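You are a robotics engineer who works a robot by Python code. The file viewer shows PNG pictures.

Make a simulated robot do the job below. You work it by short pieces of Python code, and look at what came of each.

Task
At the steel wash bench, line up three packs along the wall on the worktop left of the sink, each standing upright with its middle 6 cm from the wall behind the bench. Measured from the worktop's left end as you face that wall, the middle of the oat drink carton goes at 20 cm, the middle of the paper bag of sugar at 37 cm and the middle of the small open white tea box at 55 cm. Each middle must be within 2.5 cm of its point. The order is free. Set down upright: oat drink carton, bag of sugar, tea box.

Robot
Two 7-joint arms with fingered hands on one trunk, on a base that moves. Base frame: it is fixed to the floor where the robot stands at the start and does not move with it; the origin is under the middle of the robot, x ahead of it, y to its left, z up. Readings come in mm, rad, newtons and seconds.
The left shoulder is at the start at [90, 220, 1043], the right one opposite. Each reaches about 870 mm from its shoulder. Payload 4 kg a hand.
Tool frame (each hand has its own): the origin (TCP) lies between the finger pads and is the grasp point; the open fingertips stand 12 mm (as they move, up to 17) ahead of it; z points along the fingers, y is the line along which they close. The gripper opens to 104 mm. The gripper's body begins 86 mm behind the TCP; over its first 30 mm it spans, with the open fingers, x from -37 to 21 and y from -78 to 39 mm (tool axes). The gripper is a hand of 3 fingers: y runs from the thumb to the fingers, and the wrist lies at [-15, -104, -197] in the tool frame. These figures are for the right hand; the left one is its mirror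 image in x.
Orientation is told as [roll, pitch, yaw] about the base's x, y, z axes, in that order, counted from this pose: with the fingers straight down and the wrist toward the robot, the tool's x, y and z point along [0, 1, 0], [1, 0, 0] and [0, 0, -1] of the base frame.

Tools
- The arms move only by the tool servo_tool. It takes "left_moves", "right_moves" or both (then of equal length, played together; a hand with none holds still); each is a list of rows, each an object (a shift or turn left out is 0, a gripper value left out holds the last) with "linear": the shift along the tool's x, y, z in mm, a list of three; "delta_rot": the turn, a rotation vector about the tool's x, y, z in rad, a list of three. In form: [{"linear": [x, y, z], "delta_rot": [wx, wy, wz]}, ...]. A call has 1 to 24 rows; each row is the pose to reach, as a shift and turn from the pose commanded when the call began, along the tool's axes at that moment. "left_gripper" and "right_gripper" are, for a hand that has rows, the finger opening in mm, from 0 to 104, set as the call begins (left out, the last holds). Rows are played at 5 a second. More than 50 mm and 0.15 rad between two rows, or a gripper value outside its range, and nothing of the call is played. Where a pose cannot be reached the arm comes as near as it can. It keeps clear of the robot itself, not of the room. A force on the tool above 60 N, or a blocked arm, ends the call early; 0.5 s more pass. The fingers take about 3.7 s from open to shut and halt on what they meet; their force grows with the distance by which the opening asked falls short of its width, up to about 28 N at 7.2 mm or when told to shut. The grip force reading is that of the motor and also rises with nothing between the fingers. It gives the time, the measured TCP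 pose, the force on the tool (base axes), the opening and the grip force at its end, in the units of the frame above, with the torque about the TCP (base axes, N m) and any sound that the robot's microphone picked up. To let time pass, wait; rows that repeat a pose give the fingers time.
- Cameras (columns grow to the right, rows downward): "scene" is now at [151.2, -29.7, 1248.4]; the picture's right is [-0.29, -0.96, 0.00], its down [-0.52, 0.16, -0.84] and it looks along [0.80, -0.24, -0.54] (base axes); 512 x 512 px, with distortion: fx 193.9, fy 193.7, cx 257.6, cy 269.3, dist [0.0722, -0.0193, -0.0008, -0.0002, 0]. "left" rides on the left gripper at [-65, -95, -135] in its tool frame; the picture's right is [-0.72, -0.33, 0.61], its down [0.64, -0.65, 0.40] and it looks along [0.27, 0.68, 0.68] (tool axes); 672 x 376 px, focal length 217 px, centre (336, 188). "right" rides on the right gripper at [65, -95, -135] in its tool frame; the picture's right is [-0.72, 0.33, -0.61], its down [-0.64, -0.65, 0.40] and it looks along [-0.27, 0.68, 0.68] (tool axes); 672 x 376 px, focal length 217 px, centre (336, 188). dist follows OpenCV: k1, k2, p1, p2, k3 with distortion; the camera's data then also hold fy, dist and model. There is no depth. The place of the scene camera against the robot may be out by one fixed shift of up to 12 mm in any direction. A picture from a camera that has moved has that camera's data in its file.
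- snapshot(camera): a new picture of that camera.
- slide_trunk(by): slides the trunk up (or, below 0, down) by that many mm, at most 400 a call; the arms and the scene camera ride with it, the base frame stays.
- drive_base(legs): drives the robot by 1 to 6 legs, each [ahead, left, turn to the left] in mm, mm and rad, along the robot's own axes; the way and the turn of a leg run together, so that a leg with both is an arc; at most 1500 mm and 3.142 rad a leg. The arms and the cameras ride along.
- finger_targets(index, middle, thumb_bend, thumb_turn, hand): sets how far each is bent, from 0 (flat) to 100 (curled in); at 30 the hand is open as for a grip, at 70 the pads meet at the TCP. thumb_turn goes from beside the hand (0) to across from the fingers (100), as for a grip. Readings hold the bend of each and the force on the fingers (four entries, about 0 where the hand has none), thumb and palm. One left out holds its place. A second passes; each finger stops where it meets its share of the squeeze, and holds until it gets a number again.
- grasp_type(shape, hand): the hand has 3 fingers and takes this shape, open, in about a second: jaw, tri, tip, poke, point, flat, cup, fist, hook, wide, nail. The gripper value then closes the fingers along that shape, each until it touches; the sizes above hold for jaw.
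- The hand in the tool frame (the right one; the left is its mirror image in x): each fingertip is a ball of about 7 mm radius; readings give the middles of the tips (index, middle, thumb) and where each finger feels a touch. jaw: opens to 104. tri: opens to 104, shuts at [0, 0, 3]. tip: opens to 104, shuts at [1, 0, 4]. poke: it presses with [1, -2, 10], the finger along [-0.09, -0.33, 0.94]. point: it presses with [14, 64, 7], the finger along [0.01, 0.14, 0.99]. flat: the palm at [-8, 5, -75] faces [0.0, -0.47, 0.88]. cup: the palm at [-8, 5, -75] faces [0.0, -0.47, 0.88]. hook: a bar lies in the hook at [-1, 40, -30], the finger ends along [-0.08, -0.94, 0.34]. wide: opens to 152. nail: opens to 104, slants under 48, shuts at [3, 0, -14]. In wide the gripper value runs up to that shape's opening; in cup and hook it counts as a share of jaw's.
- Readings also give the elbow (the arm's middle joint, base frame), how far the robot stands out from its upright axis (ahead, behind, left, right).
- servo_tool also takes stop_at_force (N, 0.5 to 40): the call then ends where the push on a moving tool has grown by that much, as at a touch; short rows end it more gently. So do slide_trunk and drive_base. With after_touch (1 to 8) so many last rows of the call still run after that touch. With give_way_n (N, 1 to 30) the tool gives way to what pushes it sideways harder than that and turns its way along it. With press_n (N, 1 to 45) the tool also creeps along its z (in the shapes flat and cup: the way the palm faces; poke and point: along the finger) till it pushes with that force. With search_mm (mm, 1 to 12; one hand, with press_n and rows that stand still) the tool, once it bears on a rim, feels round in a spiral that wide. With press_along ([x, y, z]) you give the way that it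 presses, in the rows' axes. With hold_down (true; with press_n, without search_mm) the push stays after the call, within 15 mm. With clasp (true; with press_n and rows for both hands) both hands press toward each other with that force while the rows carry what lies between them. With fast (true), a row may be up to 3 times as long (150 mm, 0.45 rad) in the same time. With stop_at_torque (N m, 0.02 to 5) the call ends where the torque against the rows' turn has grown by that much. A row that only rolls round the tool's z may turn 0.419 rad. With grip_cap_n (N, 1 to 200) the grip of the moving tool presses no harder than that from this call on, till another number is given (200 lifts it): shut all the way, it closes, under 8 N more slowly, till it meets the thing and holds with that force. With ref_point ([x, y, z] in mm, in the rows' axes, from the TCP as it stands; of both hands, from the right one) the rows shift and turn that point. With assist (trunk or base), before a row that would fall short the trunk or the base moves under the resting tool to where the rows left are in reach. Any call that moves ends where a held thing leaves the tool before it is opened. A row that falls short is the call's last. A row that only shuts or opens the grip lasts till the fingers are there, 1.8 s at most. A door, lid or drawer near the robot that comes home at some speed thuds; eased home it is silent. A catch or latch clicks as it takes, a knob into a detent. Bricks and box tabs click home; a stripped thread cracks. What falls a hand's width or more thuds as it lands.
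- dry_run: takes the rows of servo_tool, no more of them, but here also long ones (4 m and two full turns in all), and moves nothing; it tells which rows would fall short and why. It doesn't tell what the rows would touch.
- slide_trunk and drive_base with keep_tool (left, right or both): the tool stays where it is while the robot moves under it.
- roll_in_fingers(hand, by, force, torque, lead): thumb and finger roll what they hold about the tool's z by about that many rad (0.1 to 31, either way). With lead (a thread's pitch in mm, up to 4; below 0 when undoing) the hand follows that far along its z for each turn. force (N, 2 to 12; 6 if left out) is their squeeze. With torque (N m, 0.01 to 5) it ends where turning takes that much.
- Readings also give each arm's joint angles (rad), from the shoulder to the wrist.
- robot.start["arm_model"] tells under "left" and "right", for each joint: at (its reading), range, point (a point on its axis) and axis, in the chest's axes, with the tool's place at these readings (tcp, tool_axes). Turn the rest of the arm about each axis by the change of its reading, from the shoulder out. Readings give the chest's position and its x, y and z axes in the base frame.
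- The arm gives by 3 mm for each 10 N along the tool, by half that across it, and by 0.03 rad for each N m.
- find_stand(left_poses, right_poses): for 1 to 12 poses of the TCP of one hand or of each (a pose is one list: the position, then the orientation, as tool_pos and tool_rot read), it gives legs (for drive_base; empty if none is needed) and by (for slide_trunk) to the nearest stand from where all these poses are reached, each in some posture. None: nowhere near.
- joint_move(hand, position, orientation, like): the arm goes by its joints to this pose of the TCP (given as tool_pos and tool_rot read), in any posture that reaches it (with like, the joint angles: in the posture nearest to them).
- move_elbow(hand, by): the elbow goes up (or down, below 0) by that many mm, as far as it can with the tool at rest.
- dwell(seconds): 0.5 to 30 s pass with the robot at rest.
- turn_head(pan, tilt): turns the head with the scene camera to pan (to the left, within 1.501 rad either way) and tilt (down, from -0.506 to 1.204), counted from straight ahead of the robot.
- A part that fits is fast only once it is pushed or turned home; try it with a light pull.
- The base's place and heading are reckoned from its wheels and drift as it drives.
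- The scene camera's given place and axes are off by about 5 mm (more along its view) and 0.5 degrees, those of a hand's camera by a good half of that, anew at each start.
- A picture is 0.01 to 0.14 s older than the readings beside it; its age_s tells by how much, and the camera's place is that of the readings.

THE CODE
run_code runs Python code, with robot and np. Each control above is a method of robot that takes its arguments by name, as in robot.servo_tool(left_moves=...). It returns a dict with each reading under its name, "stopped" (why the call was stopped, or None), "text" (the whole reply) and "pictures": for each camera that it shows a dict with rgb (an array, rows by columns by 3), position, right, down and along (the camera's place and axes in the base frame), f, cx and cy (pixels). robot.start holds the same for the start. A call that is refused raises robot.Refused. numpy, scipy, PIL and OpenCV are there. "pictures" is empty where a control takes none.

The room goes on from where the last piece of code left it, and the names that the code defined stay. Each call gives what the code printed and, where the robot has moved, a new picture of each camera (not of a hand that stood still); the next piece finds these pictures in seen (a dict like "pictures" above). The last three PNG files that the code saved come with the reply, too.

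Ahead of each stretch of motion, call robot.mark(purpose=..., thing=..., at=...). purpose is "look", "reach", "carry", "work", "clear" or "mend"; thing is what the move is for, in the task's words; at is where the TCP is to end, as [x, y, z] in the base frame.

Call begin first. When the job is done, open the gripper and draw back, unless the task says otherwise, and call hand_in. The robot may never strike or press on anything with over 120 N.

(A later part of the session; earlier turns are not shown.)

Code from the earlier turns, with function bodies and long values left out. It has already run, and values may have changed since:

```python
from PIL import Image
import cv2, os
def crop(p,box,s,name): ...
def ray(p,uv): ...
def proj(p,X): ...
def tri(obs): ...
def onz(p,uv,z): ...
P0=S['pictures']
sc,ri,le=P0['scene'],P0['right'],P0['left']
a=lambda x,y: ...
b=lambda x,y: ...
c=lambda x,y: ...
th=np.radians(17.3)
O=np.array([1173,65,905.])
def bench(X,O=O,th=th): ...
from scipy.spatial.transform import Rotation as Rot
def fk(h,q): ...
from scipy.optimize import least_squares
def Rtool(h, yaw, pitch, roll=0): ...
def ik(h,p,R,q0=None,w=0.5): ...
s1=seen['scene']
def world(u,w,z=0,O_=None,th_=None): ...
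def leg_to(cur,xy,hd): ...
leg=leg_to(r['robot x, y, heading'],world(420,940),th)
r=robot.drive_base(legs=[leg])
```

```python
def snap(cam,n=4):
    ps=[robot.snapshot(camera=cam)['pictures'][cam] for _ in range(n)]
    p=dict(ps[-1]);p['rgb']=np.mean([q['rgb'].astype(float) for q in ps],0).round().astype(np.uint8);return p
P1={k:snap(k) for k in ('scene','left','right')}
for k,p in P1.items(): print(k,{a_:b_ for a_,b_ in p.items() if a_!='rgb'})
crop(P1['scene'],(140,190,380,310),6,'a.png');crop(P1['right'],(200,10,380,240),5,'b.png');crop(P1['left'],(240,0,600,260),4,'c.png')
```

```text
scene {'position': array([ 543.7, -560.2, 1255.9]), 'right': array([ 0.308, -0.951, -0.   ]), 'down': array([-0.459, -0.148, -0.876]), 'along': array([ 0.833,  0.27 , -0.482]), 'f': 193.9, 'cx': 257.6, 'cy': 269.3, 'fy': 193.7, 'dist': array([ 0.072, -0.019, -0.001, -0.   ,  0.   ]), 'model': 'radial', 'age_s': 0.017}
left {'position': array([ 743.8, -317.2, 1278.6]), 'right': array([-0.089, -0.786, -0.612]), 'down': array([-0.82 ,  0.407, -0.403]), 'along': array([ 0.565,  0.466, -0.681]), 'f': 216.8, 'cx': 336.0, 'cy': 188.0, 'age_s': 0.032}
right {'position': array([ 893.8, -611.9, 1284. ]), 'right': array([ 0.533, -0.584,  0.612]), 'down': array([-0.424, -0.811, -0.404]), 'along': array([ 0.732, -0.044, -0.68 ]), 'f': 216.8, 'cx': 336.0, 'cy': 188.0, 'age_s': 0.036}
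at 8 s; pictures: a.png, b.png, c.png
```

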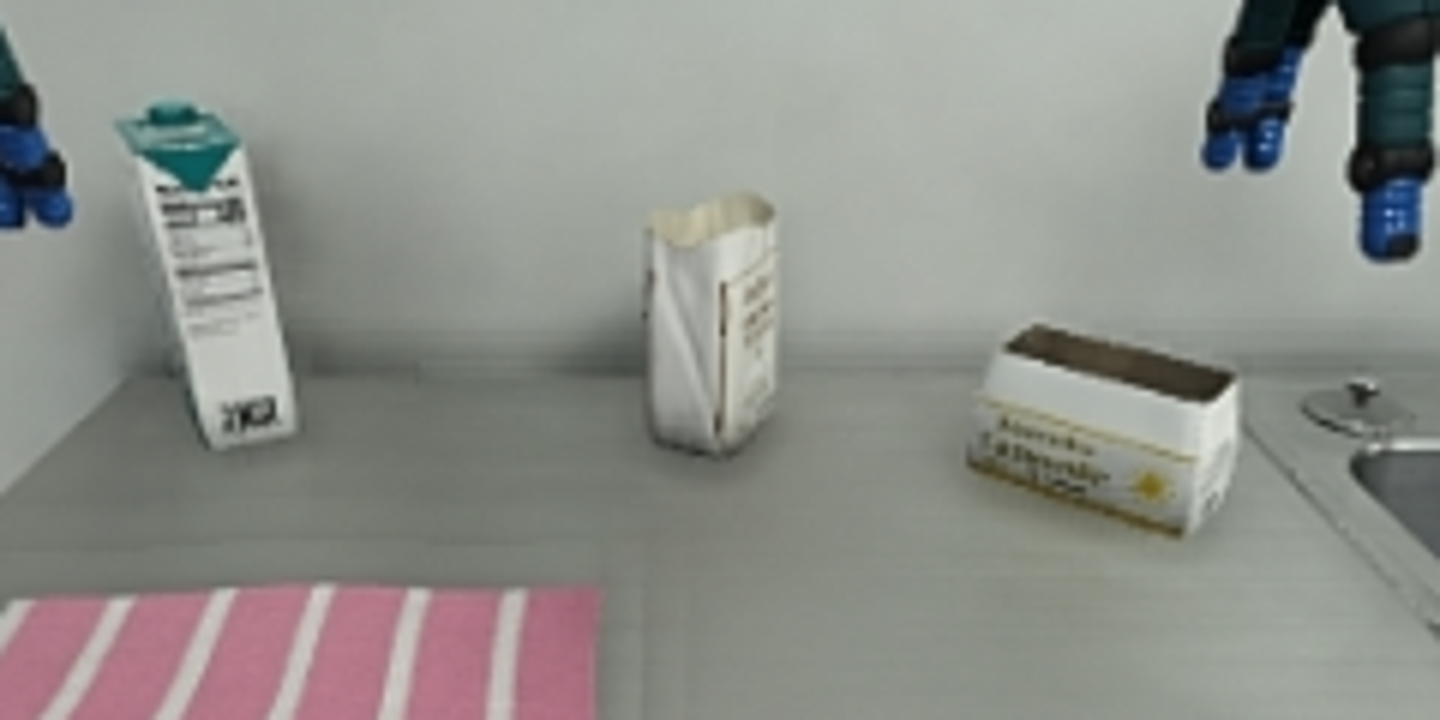

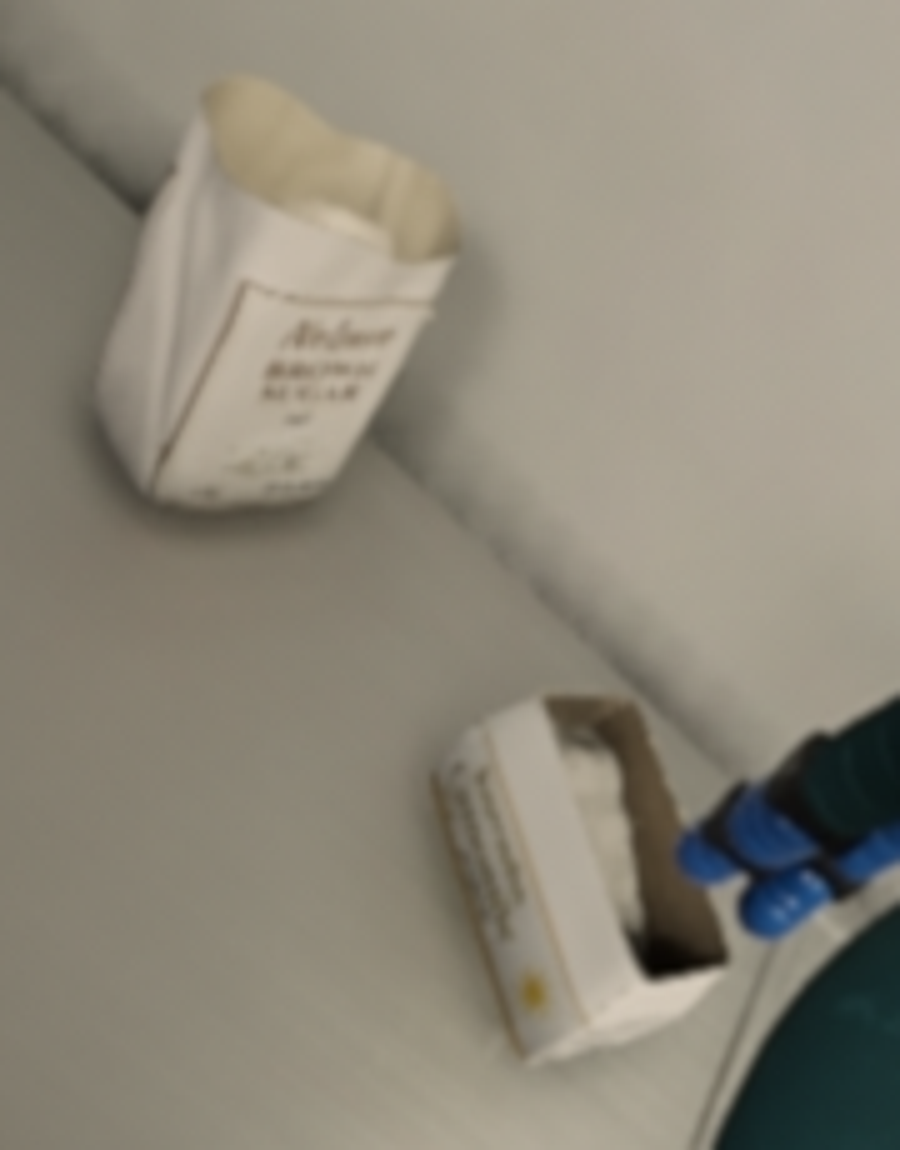

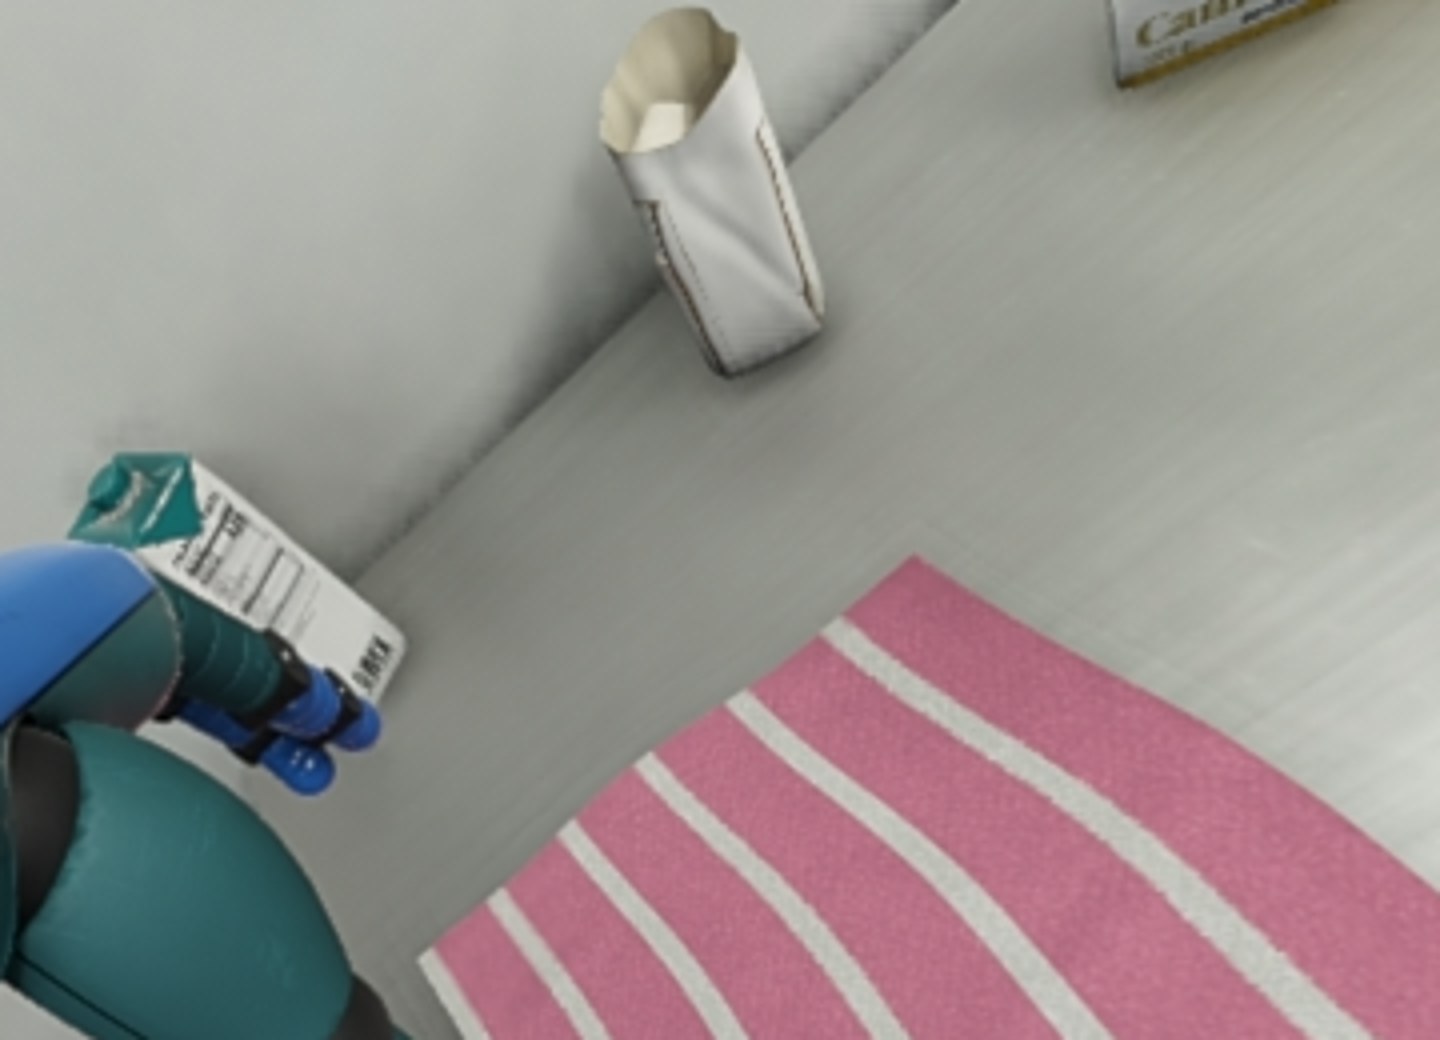

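```python
crop(P1['scene'],(0,230,330,440),5,'a.png');crop(P1['right'],(0,0,240,376),3,'b.png');crop(P1['left'],(330,100,672,376),4,'c.png')
```

```text
at 8 s; pictures: a.png, b.png, c.png
```

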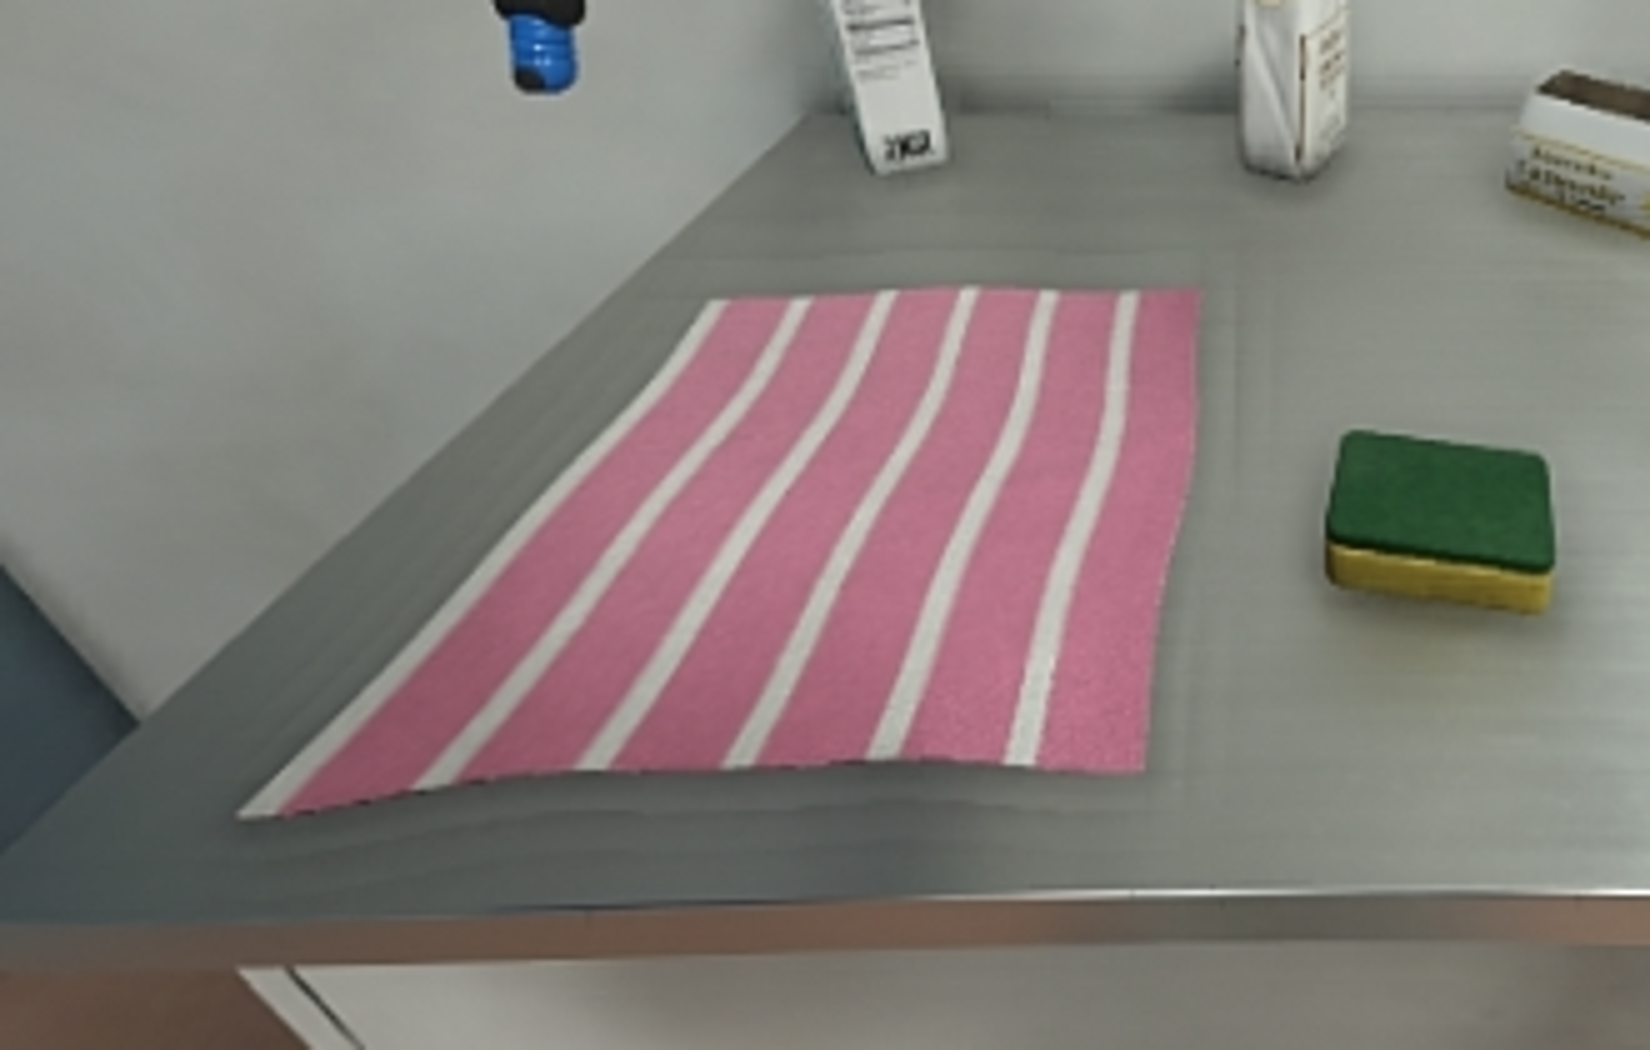

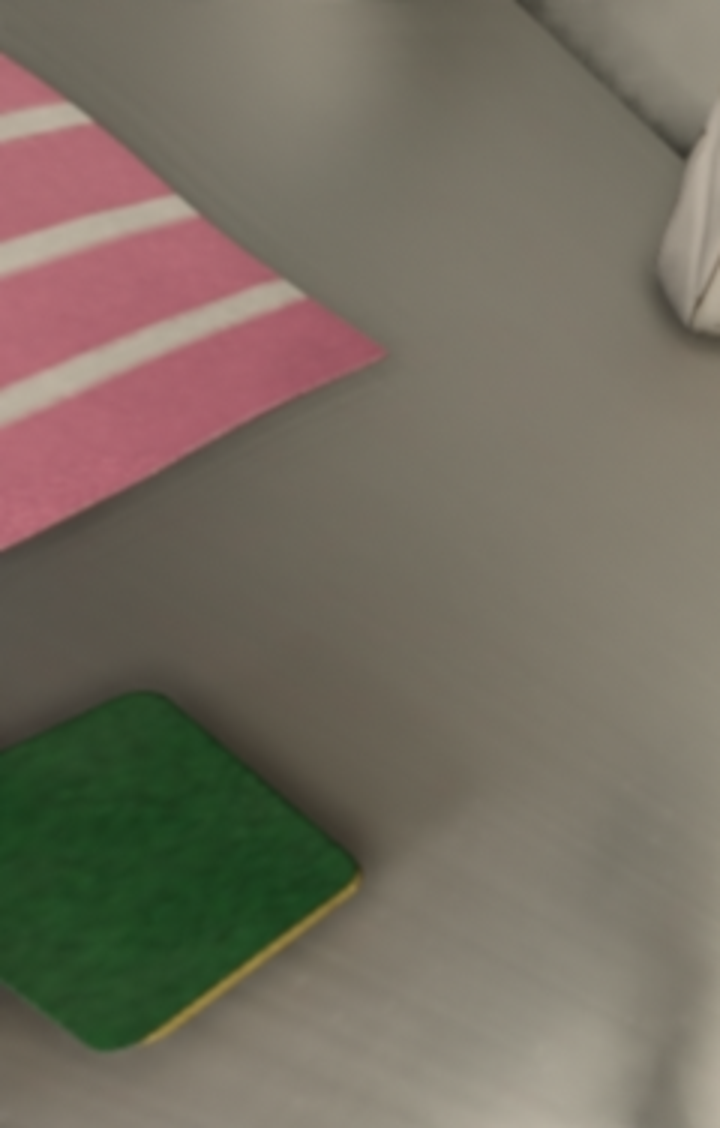

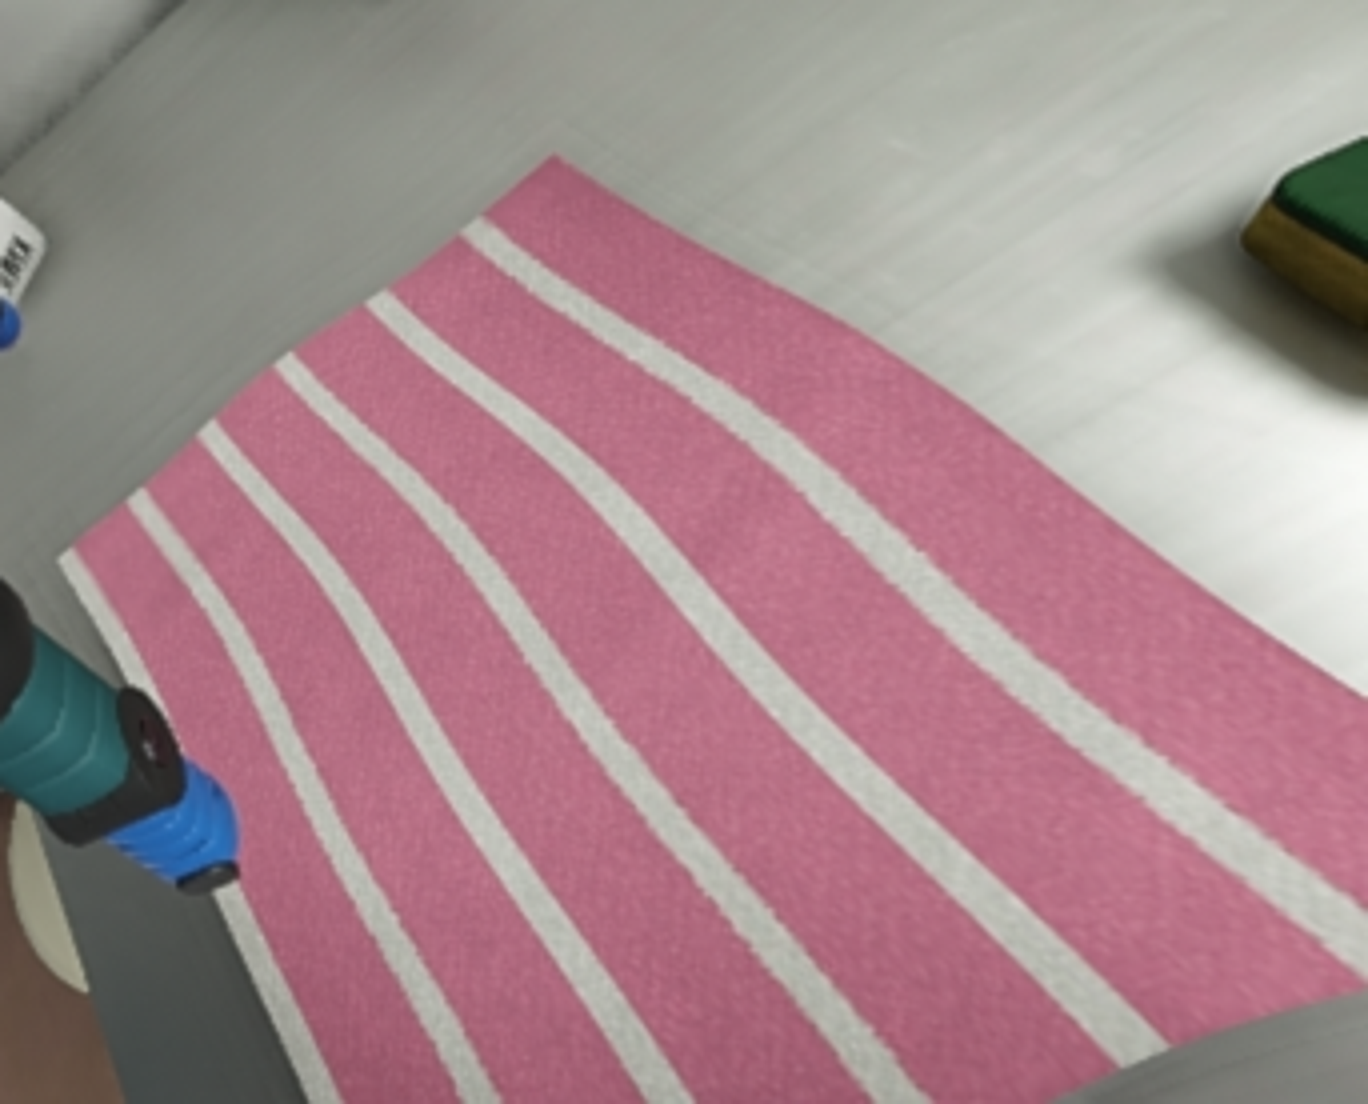

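```python
V={}  # views
for k in P0: V['0'+k[0]]=(P0[k],k,0)
for k in P1: V['1'+k[0]]=(P1[k],k,1)
def C(v,x0,y0,s): return lambda x,y:(v,np.array([x0+x/s,y0+y/s]))
a0=C('0s',160,140,5);b0=C('0r',160,0,4);c0=C('0l',320,0,3)
a1=C('1s',140,190,6);b1=C('1r',200,10,5);c1=C('1l',240,0,4)
a2=C('1s',0,230,5);b2=C('1r',0,0,3);c2=C('1l',330,100,4)
OBS=dict(
 kb0=[a0(270,501),b0(485,446),c0(355,141),a2(708,300),c2(58,558)],
 kb1=[a0(329,487),b0(561,490),c0(394,85),a2(802,298),c2(135,493)],
 kb2=[a0(377,472),b0(625,526),c0(425,34),a2(888,291),c2(205,426)],
 kb3=[a0(423,458),b0(684,561),a2(970,287),c2(282,358),b2(82,112)],
 kb4=[a0(472,448),b0(738,600),a2(1049,291),c2(377,297),b2(187,204)],
 kb5=[a0(519,438),a2(1129,292),c2(472,226),b2(294,288)],
 kb6=[a0(551,427),a2(1203,290),c2(556,153),b2(388,354)],
 kf0=[a0(474,665),b0(316,888),c0(923,114),a2(235,818)],
 kf1=[a0(531,633),b0(443,911),c0(974,17),a2(428,789)],
 kf2=[a0(587,608),b0(541,939),a2(592,769)],
 kf3=[a0(644,589),b0(626,975),a2(737,767)],
 kf4=[a0(690,568),a2(882,758),c2(1147,1057)],
 kf5=[a0(742,553),a2(1019,765)],
 kf6=[a0(786,541),a2(1144,773)],
 cb1=[a0(168,424),b0(557,257),c0(155,154)],
 cb2=[a0(235,434),b0(587,342),c0(227,120),a1(211,449)],
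 cb3=[a0(267,416),b0(642,355),a1(298,435),c1(407,642)],
 ct1=[a0(121,211),b0(705,12),a1(116,123),c1(69,535)],
 ct2=[a0(201,220),b0(747,112),a1(138,153),c1(130,549)],
 ct3=[a0(243,210),b0(805,149),a1(243,146),c1(191,455)],
 ctri=[a0(226,248),b0(755,168),a1(200,193),c1(200,535)],
 ccap=[a0(178,195),b0(770,62),a1(171,107),c1(102,484)],
 slab=[a1(723,284),b1(245,284),c1(757,128)],
 tbFL=[a0(628,357),a1(966,468),b1(432,778),c1(1119,88)],
 tbFR=[a0(744,359),a1(1184,539),b1(527,1062)],
 ttFL=[a1(1000,348),b1(543,697)],ttFR=[a1(1207,404),b1(645,979)],ttBR=[a1(1240,374),b1(728,963)],ttBL=[a1(1037,323),b1(632,698)],
 tflow=[a1(1151,485),b1(533,992),('0s',np.array([270+570/16,180+435/16]))])
LINES=dict(left=[a0(402,731),b0(99,899),c0(921,246),c0(500,225),b0(230,660),a2(806,114),a2(140,722),a2(500,390),a1(0,497)],
 front=[a0(402,731),b0(99,899),c0(921,246),a0(1150,431),a2(1200,890),a2(1600,892),a2(600,906)],
 back=[c1(960,0),c1(790,163),c1(655,295),c1(530,412),c1(358,582),b1(0,84),b1(135,212),b1(375,440),b1(680,718),b2(518,0),b2(682,158),a1(133,374),a1(620,375),a1(330,375),c0(104,203)])
def cam(v,x):
    p,k,st=V[v];i=['scene','left','right'].index(k)*6
    R=np.stack([p['right'],p['down'],p['along']],1);pos=p['position']+R@x[i+3:i+6];R=R@Rot.from_rotvec(x[i:i+3]).as_matrix()
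    if st!=1:
        j=18 if st==0 else 26
        D=Rot.from_rotvec([0,0,x[j+2]]).as_matrix();R=D@R;pos=D@pos+[x[j],x[j+1],0]
    q=dict(p);q.update(position=pos,right=R[:,0],down=R[:,1],along=R[:,2]);return q
def solve(extra=None,show=True):
    global X_,O,th,PT,CAM
    names=list(OBS)
    x0=np.r_[np.zeros(21),1173,65,905,np.radians(17.3),610,0,0,0,np.concatenate([tri([(V[v][0],uv) for v,uv in OBS[n]])[0] for n in names])]
    sig=np.r_[[.009]*3,[7]*3,[.005]*3,[3]*3,[.005]*3,[3]*3,20,20,.03]
    def f(x):
        cs={v:cam(v,x) for v in V};r=[x[:21]/sig,x[26:29]/[10,10,.01]]
        for j,n in enumerate(names):
            X=x[29+3*j:32+3*j]
            for v,uv in OBS[n]: r.append((proj(cs[v],X)[0]-uv)/.5)
            if n[0]=='k': r.append([(X[2]-x[23]-1.5)/1.])
        for n,L in LINES.items():
            for v,uv in L:
                B=bench(onz(cs[v],uv,x[23]),x[21:24],x[24])
                e={'left':B[0],'back':B[1],'front':B[1]-x[25]}[n];r.append([e/(4 if n=='back' and v[1]=='s' else 2)])
        if extra: r.append(extra(x))
        return np.concatenate(r)
    s=least_squares(f,x0,x_scale='jac',loss='soft_l1');X_=x=s.x
    O=x[21:24].copy();th=x[24];CAM={v:cam(v,x) for v in V};PT={n:x[29+3*j:32+3*j] for j,n in enumerate(names)}
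    print('rms',np.sqrt(np.mean(s.fun**2)));print(x[:18].reshape(3,6),x[18:21],'O',O,np.degrees(th),x[25])
    cov=np.linalg.inv(s.jac.T@s.jac);print('sd',np.sqrt(np.diag(cov))[21:26])
    if show:
      for n in names: print(n,bench(PT[n],O,th).round(1),max(np.abs(proj(CAM[v],PT[n])[0]-uv).max() for v,uv in OBS[n]).round(1))
      for n,L in LINES.items(): print(n,[(v,bench(onz(CAM[v],uv,O[2]),O,th)[:2].round().tolist()) for v,uv in L])
solve()
B=lambda X:bench(np.array(X,float),O,th)
```

```text
rms 0.7001335742637477
[[ 0.004  0.005  0.004  3.747 -2.129 -6.084]
 [ 0.004  0.    -0.002 -0.014 -0.344  0.979]
 [-0.001  0.001 -0.002 -1.74  -1.354 -0.897]] [-7.495 -5.949  0.013] O [1162.653   73.561  913.191] 17.850050462360052 614.3550623091443
sd [5.387 5.456 3.715 0.005 5.543]
kb0 [ 66.1 284.7   2.2] 0.5
kb1 [120.2 282.    1.8] 0.6
kb2 [169.4 276.    1.8] 0.5
kb3 [219.1 272.5   1.5] 0.5
kb4 [269.6 277.9   1.7] 0.9
kb5 [320.3 279.9   1.8] 1.0
kb6 [364.9 277.9   2. ] 0.3
kf0 [ 67.9 584.1   1.4] 0.7
kf1 [122.7 575.4   1.1] 0.6
kf2 [174.1 571.2   1.3] 0.3
kf3 [224.3 572.8   1.5] 0.6
kf4 [273.5 571.5   2. ] 0.8
kf5 [322.3 574.    1.3] 0.3
kf6 [366.9 577.6   1.1] 0.4
cb1 [63.8 40.3 -1.8] 0.8
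cb2 [103.9 113.5  -0.5] 0.9
cb3 [149.   88.2   0.7] 0.6
ct1 [ 59.9  40.4 189.1] 0.3
ct2 [102.5 116.7 189.1] 1.0
ct3 [150.6  86.6 187.5] 0.6
ctri [126.8 106.2 164.2] 0.7
ccap [104.4  65.6 202.8] 0.3
slab [431.6 138.  120.8] 0.5
tbFL [584.6 145.2   1.9] 0.5
tbFR [686.7 229.9   2.6] 0.1
ttFL [593.7 149.2  84.1] 0.1
ttFR [685.3 222.   81.6] 0.2
ttBR [711.9 192.4  85.9] 0.6
ttBL [622.3 116.5  87.3] 0.1
tflow [665.6 221.6  31.6] 0.2
left [('0s', [-1.0, 617.0]), ('0r', [0.0, 615.0]), ('0l', [-1.0, 614.0]), ('0l', [-1.0, 438.0]), ('0r', [-0.0, 500.0]), ('1s', [1.0, -3.0]), ('1s', [1.0, 548.0]), ('1s', [-1.0, 364.0]), ('1s', [3.0, 174.0])]
front [('0s', [-1.0, 617.0]), ('0r', [0.0, 615.0]), ('0l', [-1.0, 614.0]), ('0s', [822.0, 614.0]), ('1s', [390.0, 614.0]), ('1s', [517.0, 614.0]), ('1s', [203.0, 613.0])]
back [('1l', [625.0, 2.0]), ('1l', [510.0, 1.0]), ('1l', [407.0, 2.0]), ('1l', [304.0, -1.0]), ('1l', [140.0, 2.0]), ('1r', [248.0, 0.0]), ('1r', [318.0, 0.0]), ('1r', [459.0, 0.0]), ('1r', [668.0, -7.0]), ('1r', [179.0, -2.0]), ('1r', [319.0, -0.0]), ('1s', [3.0, -8.0]), ('1s', [358.0, -6.0]), ('1s', [145.0, -7.0]), ('0l', [1.0, 10.0])]
at 8 s; pictures: none, as the robot has not moved
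```

```python
def crop2(p,box,s,name,lo=None,hi=None):
    im=np.array(Image.fromarray(p['rgb']).crop(box)).astype(float)
    lo=np.percentile(im,1) if lo is None else lo;hi=np.percentile(im,99) if hi is None else hi
    im=Image.fromarray((np.clip((im-lo)/(hi-lo),0,1)*255).astype(np.uint8));im.resize((im.width*s,im.height*s),Image.BICUBIC).save(name)
crop2(le,(200,40,480,376),4,'a.png');crop2(sc,(0,200,240,470),5,'b.png');crop2(P1['left'],(170,290,370,376),6,'c.png')
```

```text
at 8 s; pictures: a.png, b.png, c.png
```

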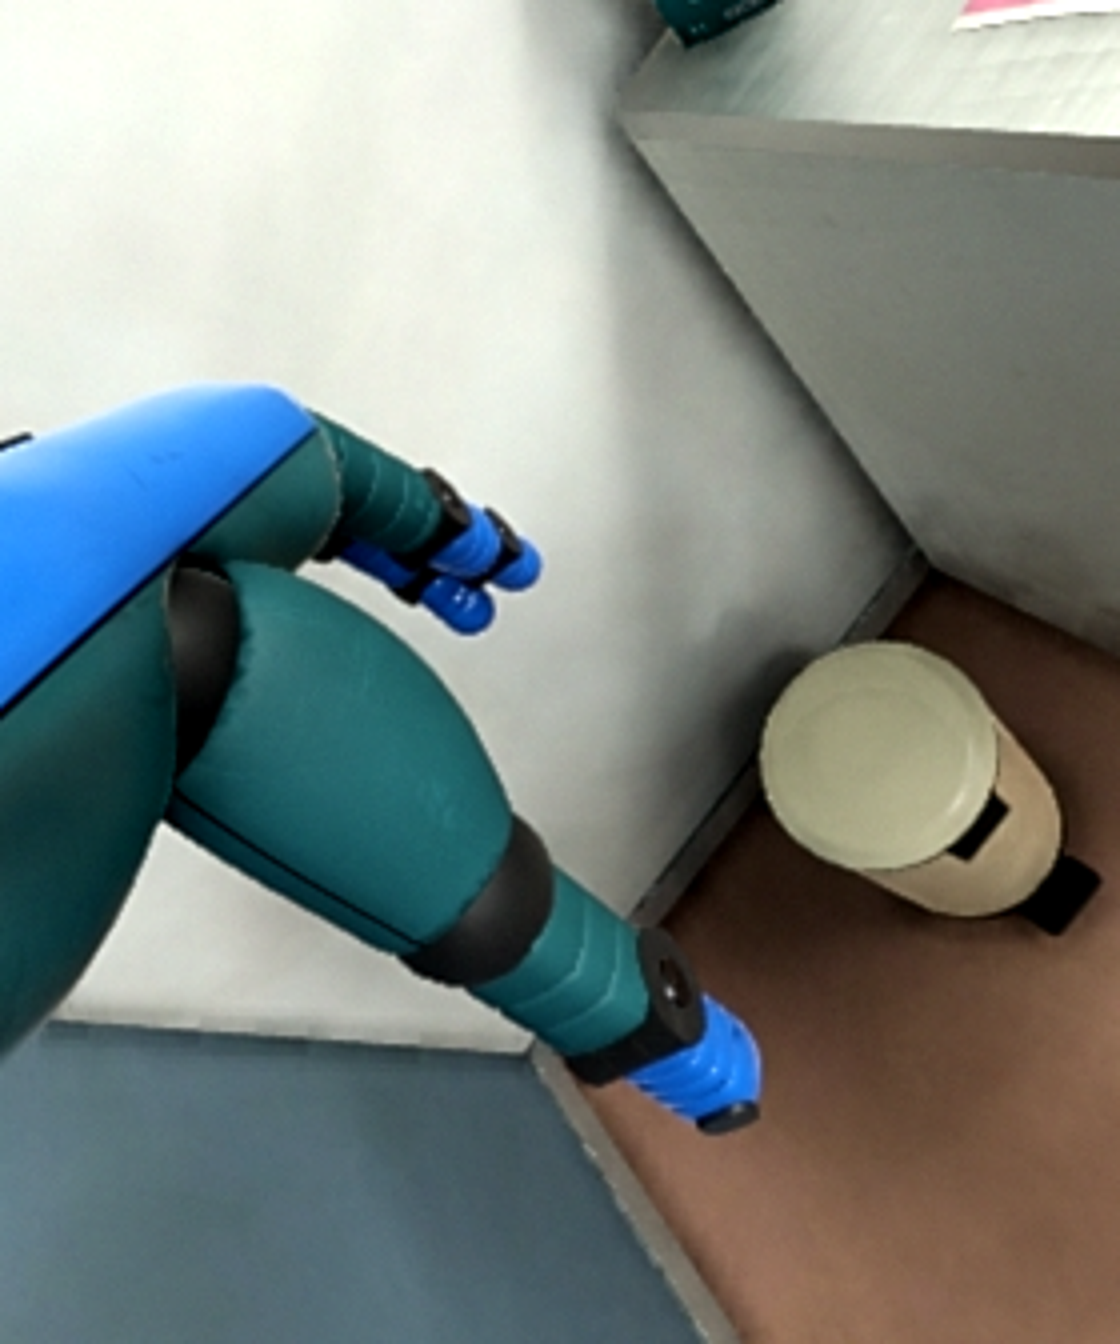

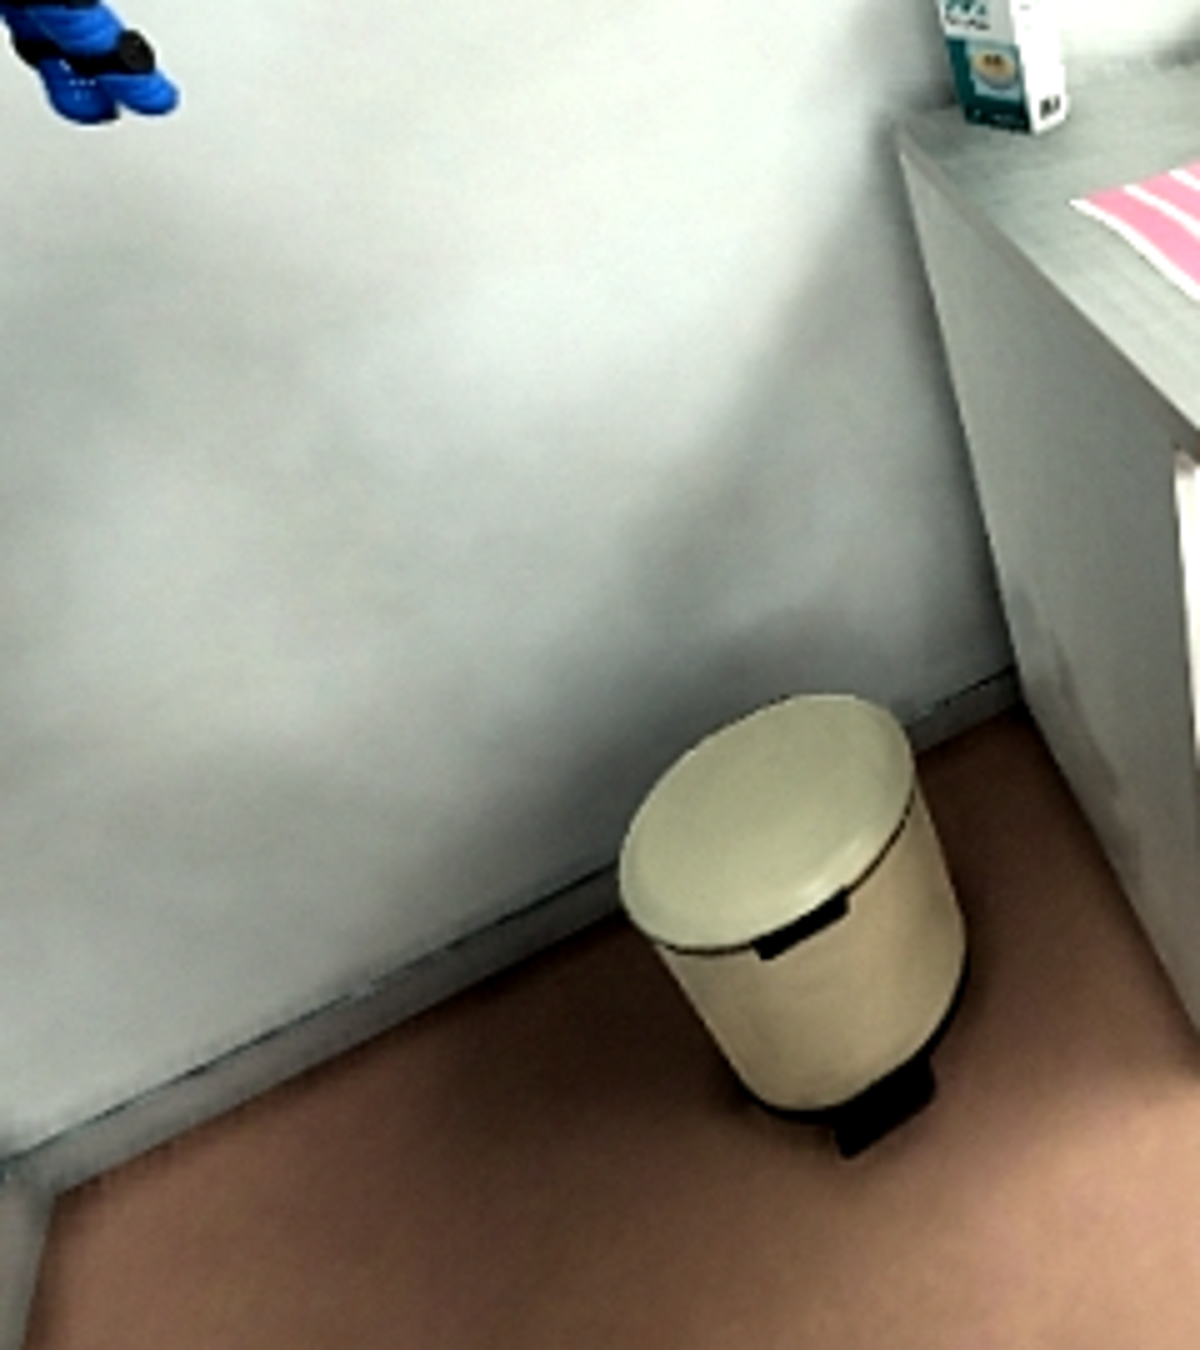

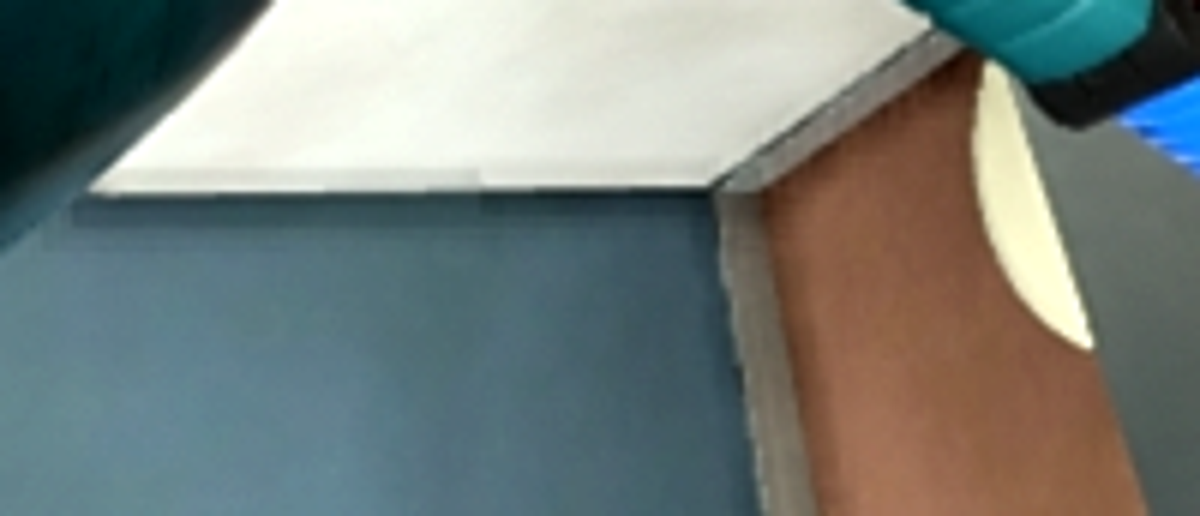

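```python
d0=C('0l',200,40,4);e0=C('0s',0,200,5);d1=C('1l',170,290,6)
for v,uv in [d0(935,570),d0(875,636),d0(757,797),d0(665,922),e0(1022,705),e0(920,755),e0(615,911),e0(300,1076),e0(55,1195),d1(762,191),d1(900,98)]:
    print(v,B(onz(CAM[v],uv,0)))
T=lambda *o:(lambda r:(B(r[0]).round(1),r[1]))(tri([(CAM[v],uv) for v,uv in o]))
print('corner',T(d0(527,1053),d1(714,187)))
def ortho(p,z,box=(0,-30,760,270),s=2):
    uu,ww=np.meshgrid(np.arange(box[0],box[2],1/s),np.arange(box[1],box[3],1/s))
    X=O+np.stack([uu*np.sin(th)-ww*np.cos(th),-uu*np.cos(th)-ww*np.sin(th),0*uu+z],-1)
    m=proj(p,X.reshape(-1,3)).reshape(*uu.shape,2).astype(np.float32)-.5
    im=cv2.remap(p['rgb'],m[...,0],m[...,1],cv2.INTER_CUBIC).copy()
    for u in range(int(np.ceil(box[0]/50))*50,box[2],50):
        for w in range(0,box[3],50): cv2.drawMarker(im,(int((u-box[0])*s),int((w-box[1])*s)),(255,0,0),cv2.MARKER_CROSS,7)
        cv2.putText(im,str(u),(int((u-box[0])*s),12),0,.4,(255,0,0))
    return im
bx=(340,0,540,200)
Image.fromarray(np.vstack([np.hstack([ortho(CAM[v],z,bx) for v in ('1s','1l','1r','0r')]) for z in (3,143)])).save('a.png')
print('sugar',[B(onz(CAM[v],uv,O[2]+2)).round() for v,uv in [c1(728,377),c1(820,335),b1(155,502),b1(318,498),b1(100,400),a1(657,447),a1(722,457),a1(772,425)]])
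```

```text
0l [  -1.333   -7.136 -913.191]
0l [-137.583  -19.612 -913.191]
0l [-453.784  -11.86  -913.191]
0l [-703.317   -6.28  -913.191]
0s [  -1.026   -2.5   -913.191]
0s [-149.401   -6.51  -913.191]
0s [-511.619   -8.323 -913.191]
0s [-794.724   -3.843 -913.191]
0s [-981.008   -8.09  -913.191]
1l [-989.802   -9.124 -913.191]
1l [-755.818   -5.581 -913.191]
corner (array([-988.1,  -14. , -836.4]), [array([0.1, 0.1]), array([-0.1, -0.1])])
sugar [array([387., 110.,   2.]), array([428., 134.,   2.]), array([430., 131.,   2.]), array([466.,  62.,   2.]), array([386., 108.,   2.]), array([389., 115.,   2.]), array([431., 129.,   2.]), array([465.,  83.,   2.])]
at 8 s; pictures: a.png
```

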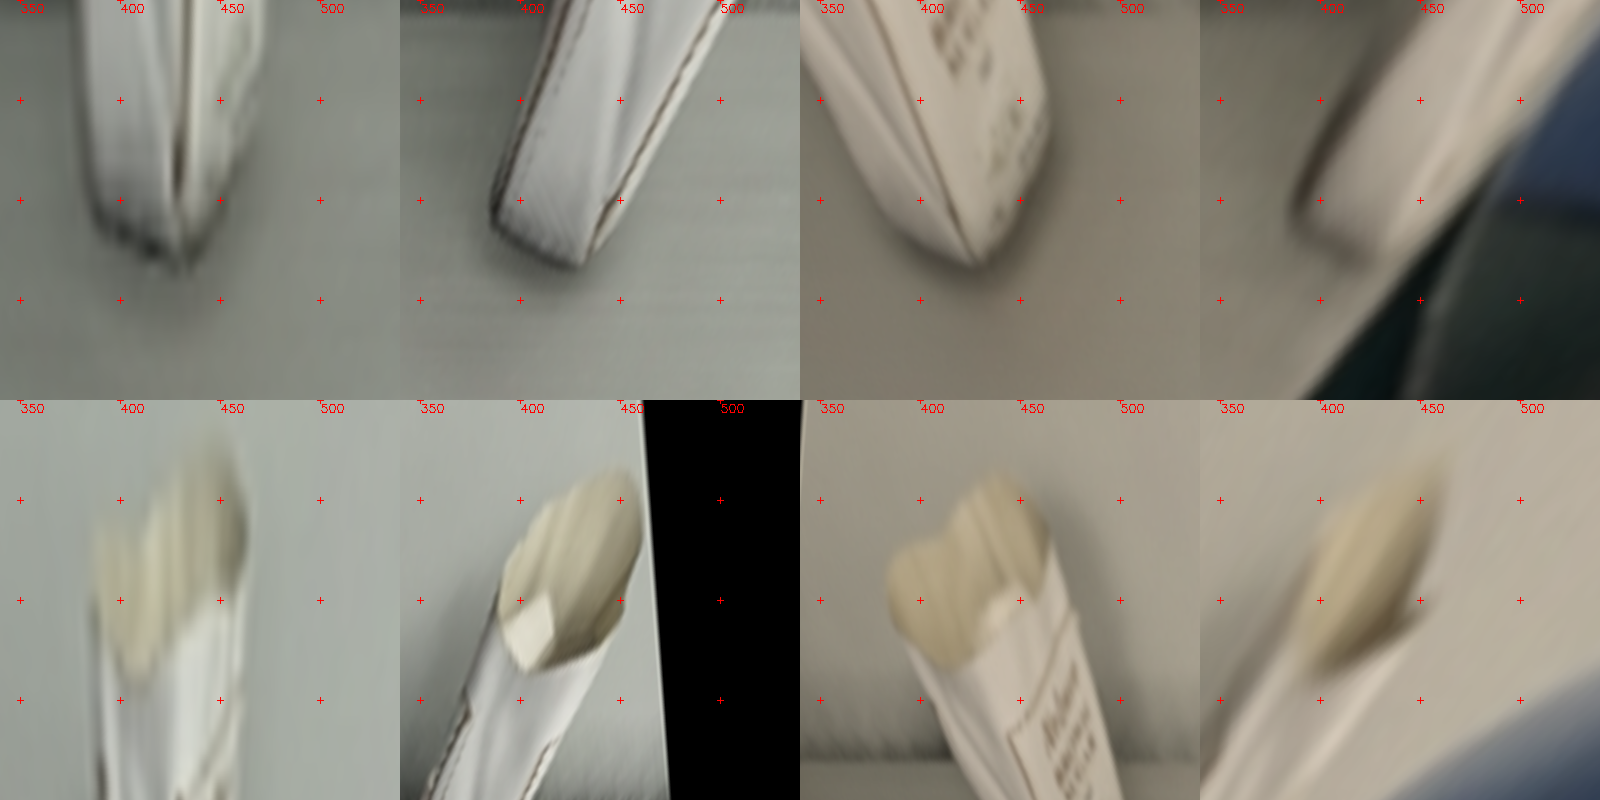

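```python
from scipy.interpolate import CubicSpline, PchipInterpolator
from scipy.spatial.transform import Slerp
R0=np.array([[0,1,0],[1,0,0],[0,0,-1.]]).T
def pose(r,h): return np.array(r[h+'_tool_pos'],float),Rot.from_euler('xyz',r[h+'_tool_rot']).as_matrix()@R0
def rpy(R): return Rot.from_matrix(R@R0.T).as_euler('xyz')
def RB(h,yaw,pitch,roll=0): return Rtool(h,yaw+np.degrees(th),pitch,roll)
def rows_of(p0,R_,poses):
    return [dict(linear=(R_.T@(p-p0)).round(2).tolist(),delta_rot=Rot.from_matrix(R_.T@R).as_rotvec().round(4).tolist()) for p,R in poses]
print('base',B([395.6,-607.7,0]))
def margin(h,u,w,z,yaw,pit,ub,wb,zc,q0=None):
    p=np.array([wb-w-2,ub-u,O[2]+z-zc+3]);R=Rtool(h,yaw,pit);q,e1,e2=ik(h,p,R,q0);return q,e1,e2,fk(h,q)[2][3]+[0,0,zc]
for ub,wb in ((413,939),(380,920),(560,930),(660,925)):
  print('stand',ub,wb)
  for n,h,u,w,z,yaw,pit in [('carton g','left',103,66,135,-61,10),('carton p','left',200,58,135,0,10),('sugar g','left',425,89,80,-28,15),('sugar p','left',370,58,80,-28,15),('sugar p0','left',370,58,80,0,15),
     ('tea wide gR','right',656,166,48,-39,20),('tea wide pR','right',550,50,48,0,20),('tea wide gL','left',656,166,48,-39,20),('tea wide pL','left',550,50,48,0,20)]:
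    q,e1,e2,el=margin(h,u,w,z,yaw,pit,ub,wb,1125)
    print(' ',n,q.round(2),round(e1,1),round(e2,3),'elbow',el.round())
pl,Rl=pose(r,'left')
G=world(103,66,135);RG=RB('left',-61,10)
d=robot.dry_run(left_moves=rows_of(pl,Rl,[(world(20,220,190),RG),(G-RG[:,2]*85,RG),(G,RG),(world(150,80,160),RB('left',-30,10)),(world(200,58,135),RB('left',0,10))]));print(d['text'])
```

```text
base [ 413.344  938.954 -913.191]
stand 413 939
  carton g [ 1.13  0.58  0.05  0.44  1.6  -0.71  0.22] 0.0 0.0 elbow [ 376.  339. 1066.]
  carton p [ 1.27  0.43 -0.96  0.83 -0.2  -1.24  2.96] 0.0 0.0 elbow [ 399.  260. 1072.]
  sugar g [ 1.19  0.21 -0.89  0.93 -0.26 -1.01  2.77] 0.0 0.0 elbow [ 388.  201. 1028.]
  sugar p [ 1.18  0.26 -0.8   0.84 -0.26 -0.87  2.72] 0.0 0.0 elbow [ 389.  217. 1030.]
  sugar p0 [ 1.43 -0.18  0.23  0.18 -1.39 -1.05  2.95] 19.6 0.037 elbow [ 376.   87. 1091.]
  tea wide gR [ 1.27  0.02 -0.29  0.39 -0.81 -1.72  2.99] 0.1 0.0 elbow [ 387. -147. 1051.]
  tea wide pR [ 1.44  0.05 -1.33  0.19  0.2  -1.03  2.99] 5.1 0.009 elbow [ 389. -128. 1081.]
  tea wide gL [ 1.55 -0.36 -1.41  0.19  0.22 -0.8   2.94] 1.7 0.002 elbow [ 322.    8. 1082.]
  tea wide pL [ 1.49 -0.39  0.59  0.18 -1.68 -1.06  2.91] 95.5 0.187 elbow [ 346.   36. 1091.]
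stand 380 920
  carton g [ 0.95  0.57 -0.01  0.82  1.42 -0.65  0.56] 0.0 0.0 elbow [ 353.  350. 1013.]
  carton p [ 1.26  0.41 -0.97  0.94 -0.21 -1.35  2.95] 0.0 0.0 elbow [ 398.  256. 1066.]
  sugar g [ 1.21  0.17 -0.94  0.96 -0.25 -1.09  2.81] 0.0 0.0 elbow [ 387.  187. 1030.]
  sugar p [ 1.18  0.23 -0.85  0.91 -0.26 -0.96  2.75] 0.0 0.0 elbow [ 388.  209. 1028.]
  sugar p0 [ 1.44 -0.24  0.29  0.18 -1.46 -1.1   2.97] 17.7 0.035 elbow [ 367.   70. 1091.]
  tea wide gR [ 1.15  0.28 -0.76  0.79 -0.35 -1.92  2.99] 0.0 0.0 elbow [ 387. -227. 1024.]
  tea wide pR [ 1.25  0.28 -0.98  0.69 -0.14 -1.25  2.9 ] 0.0 0.0 elbow [ 395. -216. 1050.]
  tea wide gL [ 1.59 -0.39 -1.56  0.23  0.37 -0.86  2.99] 9.4 0.013 elbow [ 315.    0. 1084.]
  tea wide pL [ 1.52 -0.32 -0.86  0.18 -0.25 -1.2   2.99] 98.1 0.198 elbow [ 336.   22. 1091.]
stand 560 930
  carton g [ 1.22  0.84 -0.85  0.18  2.71 -0.78 -0.07] 34.7 0.074 elbow [ 362.  383. 1107.]
  carton p [ 1.08  0.66 -0.71  0.98 -0.25 -1.06  2.82] 0.0 0.0 elbow [ 366.  348. 1046.]
  sugar g [ 0.88  0.4  -0.51  1.26 -0.27 -0.91  2.43] 0.0 0.0 elbow [348. 293. 965.]
  sugar p [ 0.89  0.38 -0.34  1.11 -0.25 -0.73  2.27] 0.0 0.0 elbow [351. 290. 969.]
  sugar p0 [ 1.25  0.37 -1.    0.79 -0.16 -1.26  2.96] 0.0 0.0 elbow [ 396.  243. 1056.]
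  tea wide gR [ 1.36 -0.31  0.48  0.33 -1.59 -1.72  2.99] 29.5 0.076 elbow [ 357.  -64. 1064.]
  tea wide pR [ 1.51 -0.32  1.41  0.19 -2.49 -0.98  2.94] 40.9 0.079 elbow [ 366.  -70. 1085.]
  tea wide gL [ 1.04  0.18 -0.87  1.25 -0.25 -1.12  2.58] 0.0 0.0 elbow [366. 205. 981.]
  tea wide pL [ 1.49 -0.29  1.33  0.19 -2.42 -0.98  2.93] 34.1 0.065 elbow [ 370.   77. 1084.]
stand 660 925
  carton g [ 1.17  0.94 -0.73  0.18  2.62 -0.82 -0.06] 70.7 0.154 elbow [ 342.  413. 1109.]
  carton p [ 1.01  0.74 -0.54  0.9  -0.26 -0.85  2.72] 0.0 0.0 elbow [ 349.  379. 1041.]
  sugar g [ 0.73  0.37 -0.15  1.33 -0.18 -0.76  2.04] 0.0 0.0 elbow [317. 306. 930.]
  sugar p [ 0.81  0.36  0.01  1.12 -0.07 -0.61  1.82] 0.0 0.0 elbow [334. 300. 949.]
  sugar p0 [ 1.1   0.55 -0.84  0.96 -0.21 -1.18  2.86] 0.0 0.0 elbow [ 376.  315. 1036.]
  tea wide gR [ 1.39 -0.39  0.22  0.34 -1.33 -1.81  2.99] 61.1 0.157 elbow [ 339.  -35. 1068.]
  tea wide pR [ 1.49 -0.39  0.75  0.18 -1.84 -1.07  2.91] 75.5 0.151 elbow [ 348.  -40. 1089.]
  tea wide gL [ 0.82  0.32 -0.66  1.51 -0.24 -1.06  2.36] 0.0 0.0 elbow [332. 271. 936.]
  tea wide pL [ 1.44  0.   -1.22  0.19  0.08 -1.08  2.99] 1.3 0.002 elbow [ 384.  113. 1081.]
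every row is in reach
left fingertips at the last pose, as now bent (base frame): [[1154.0, -80.0, 1054.0], [1152.0, -80.0, 1037.0], [1188.0, -192.0, 1048.0]]
at 8 s; pictures: scene
```

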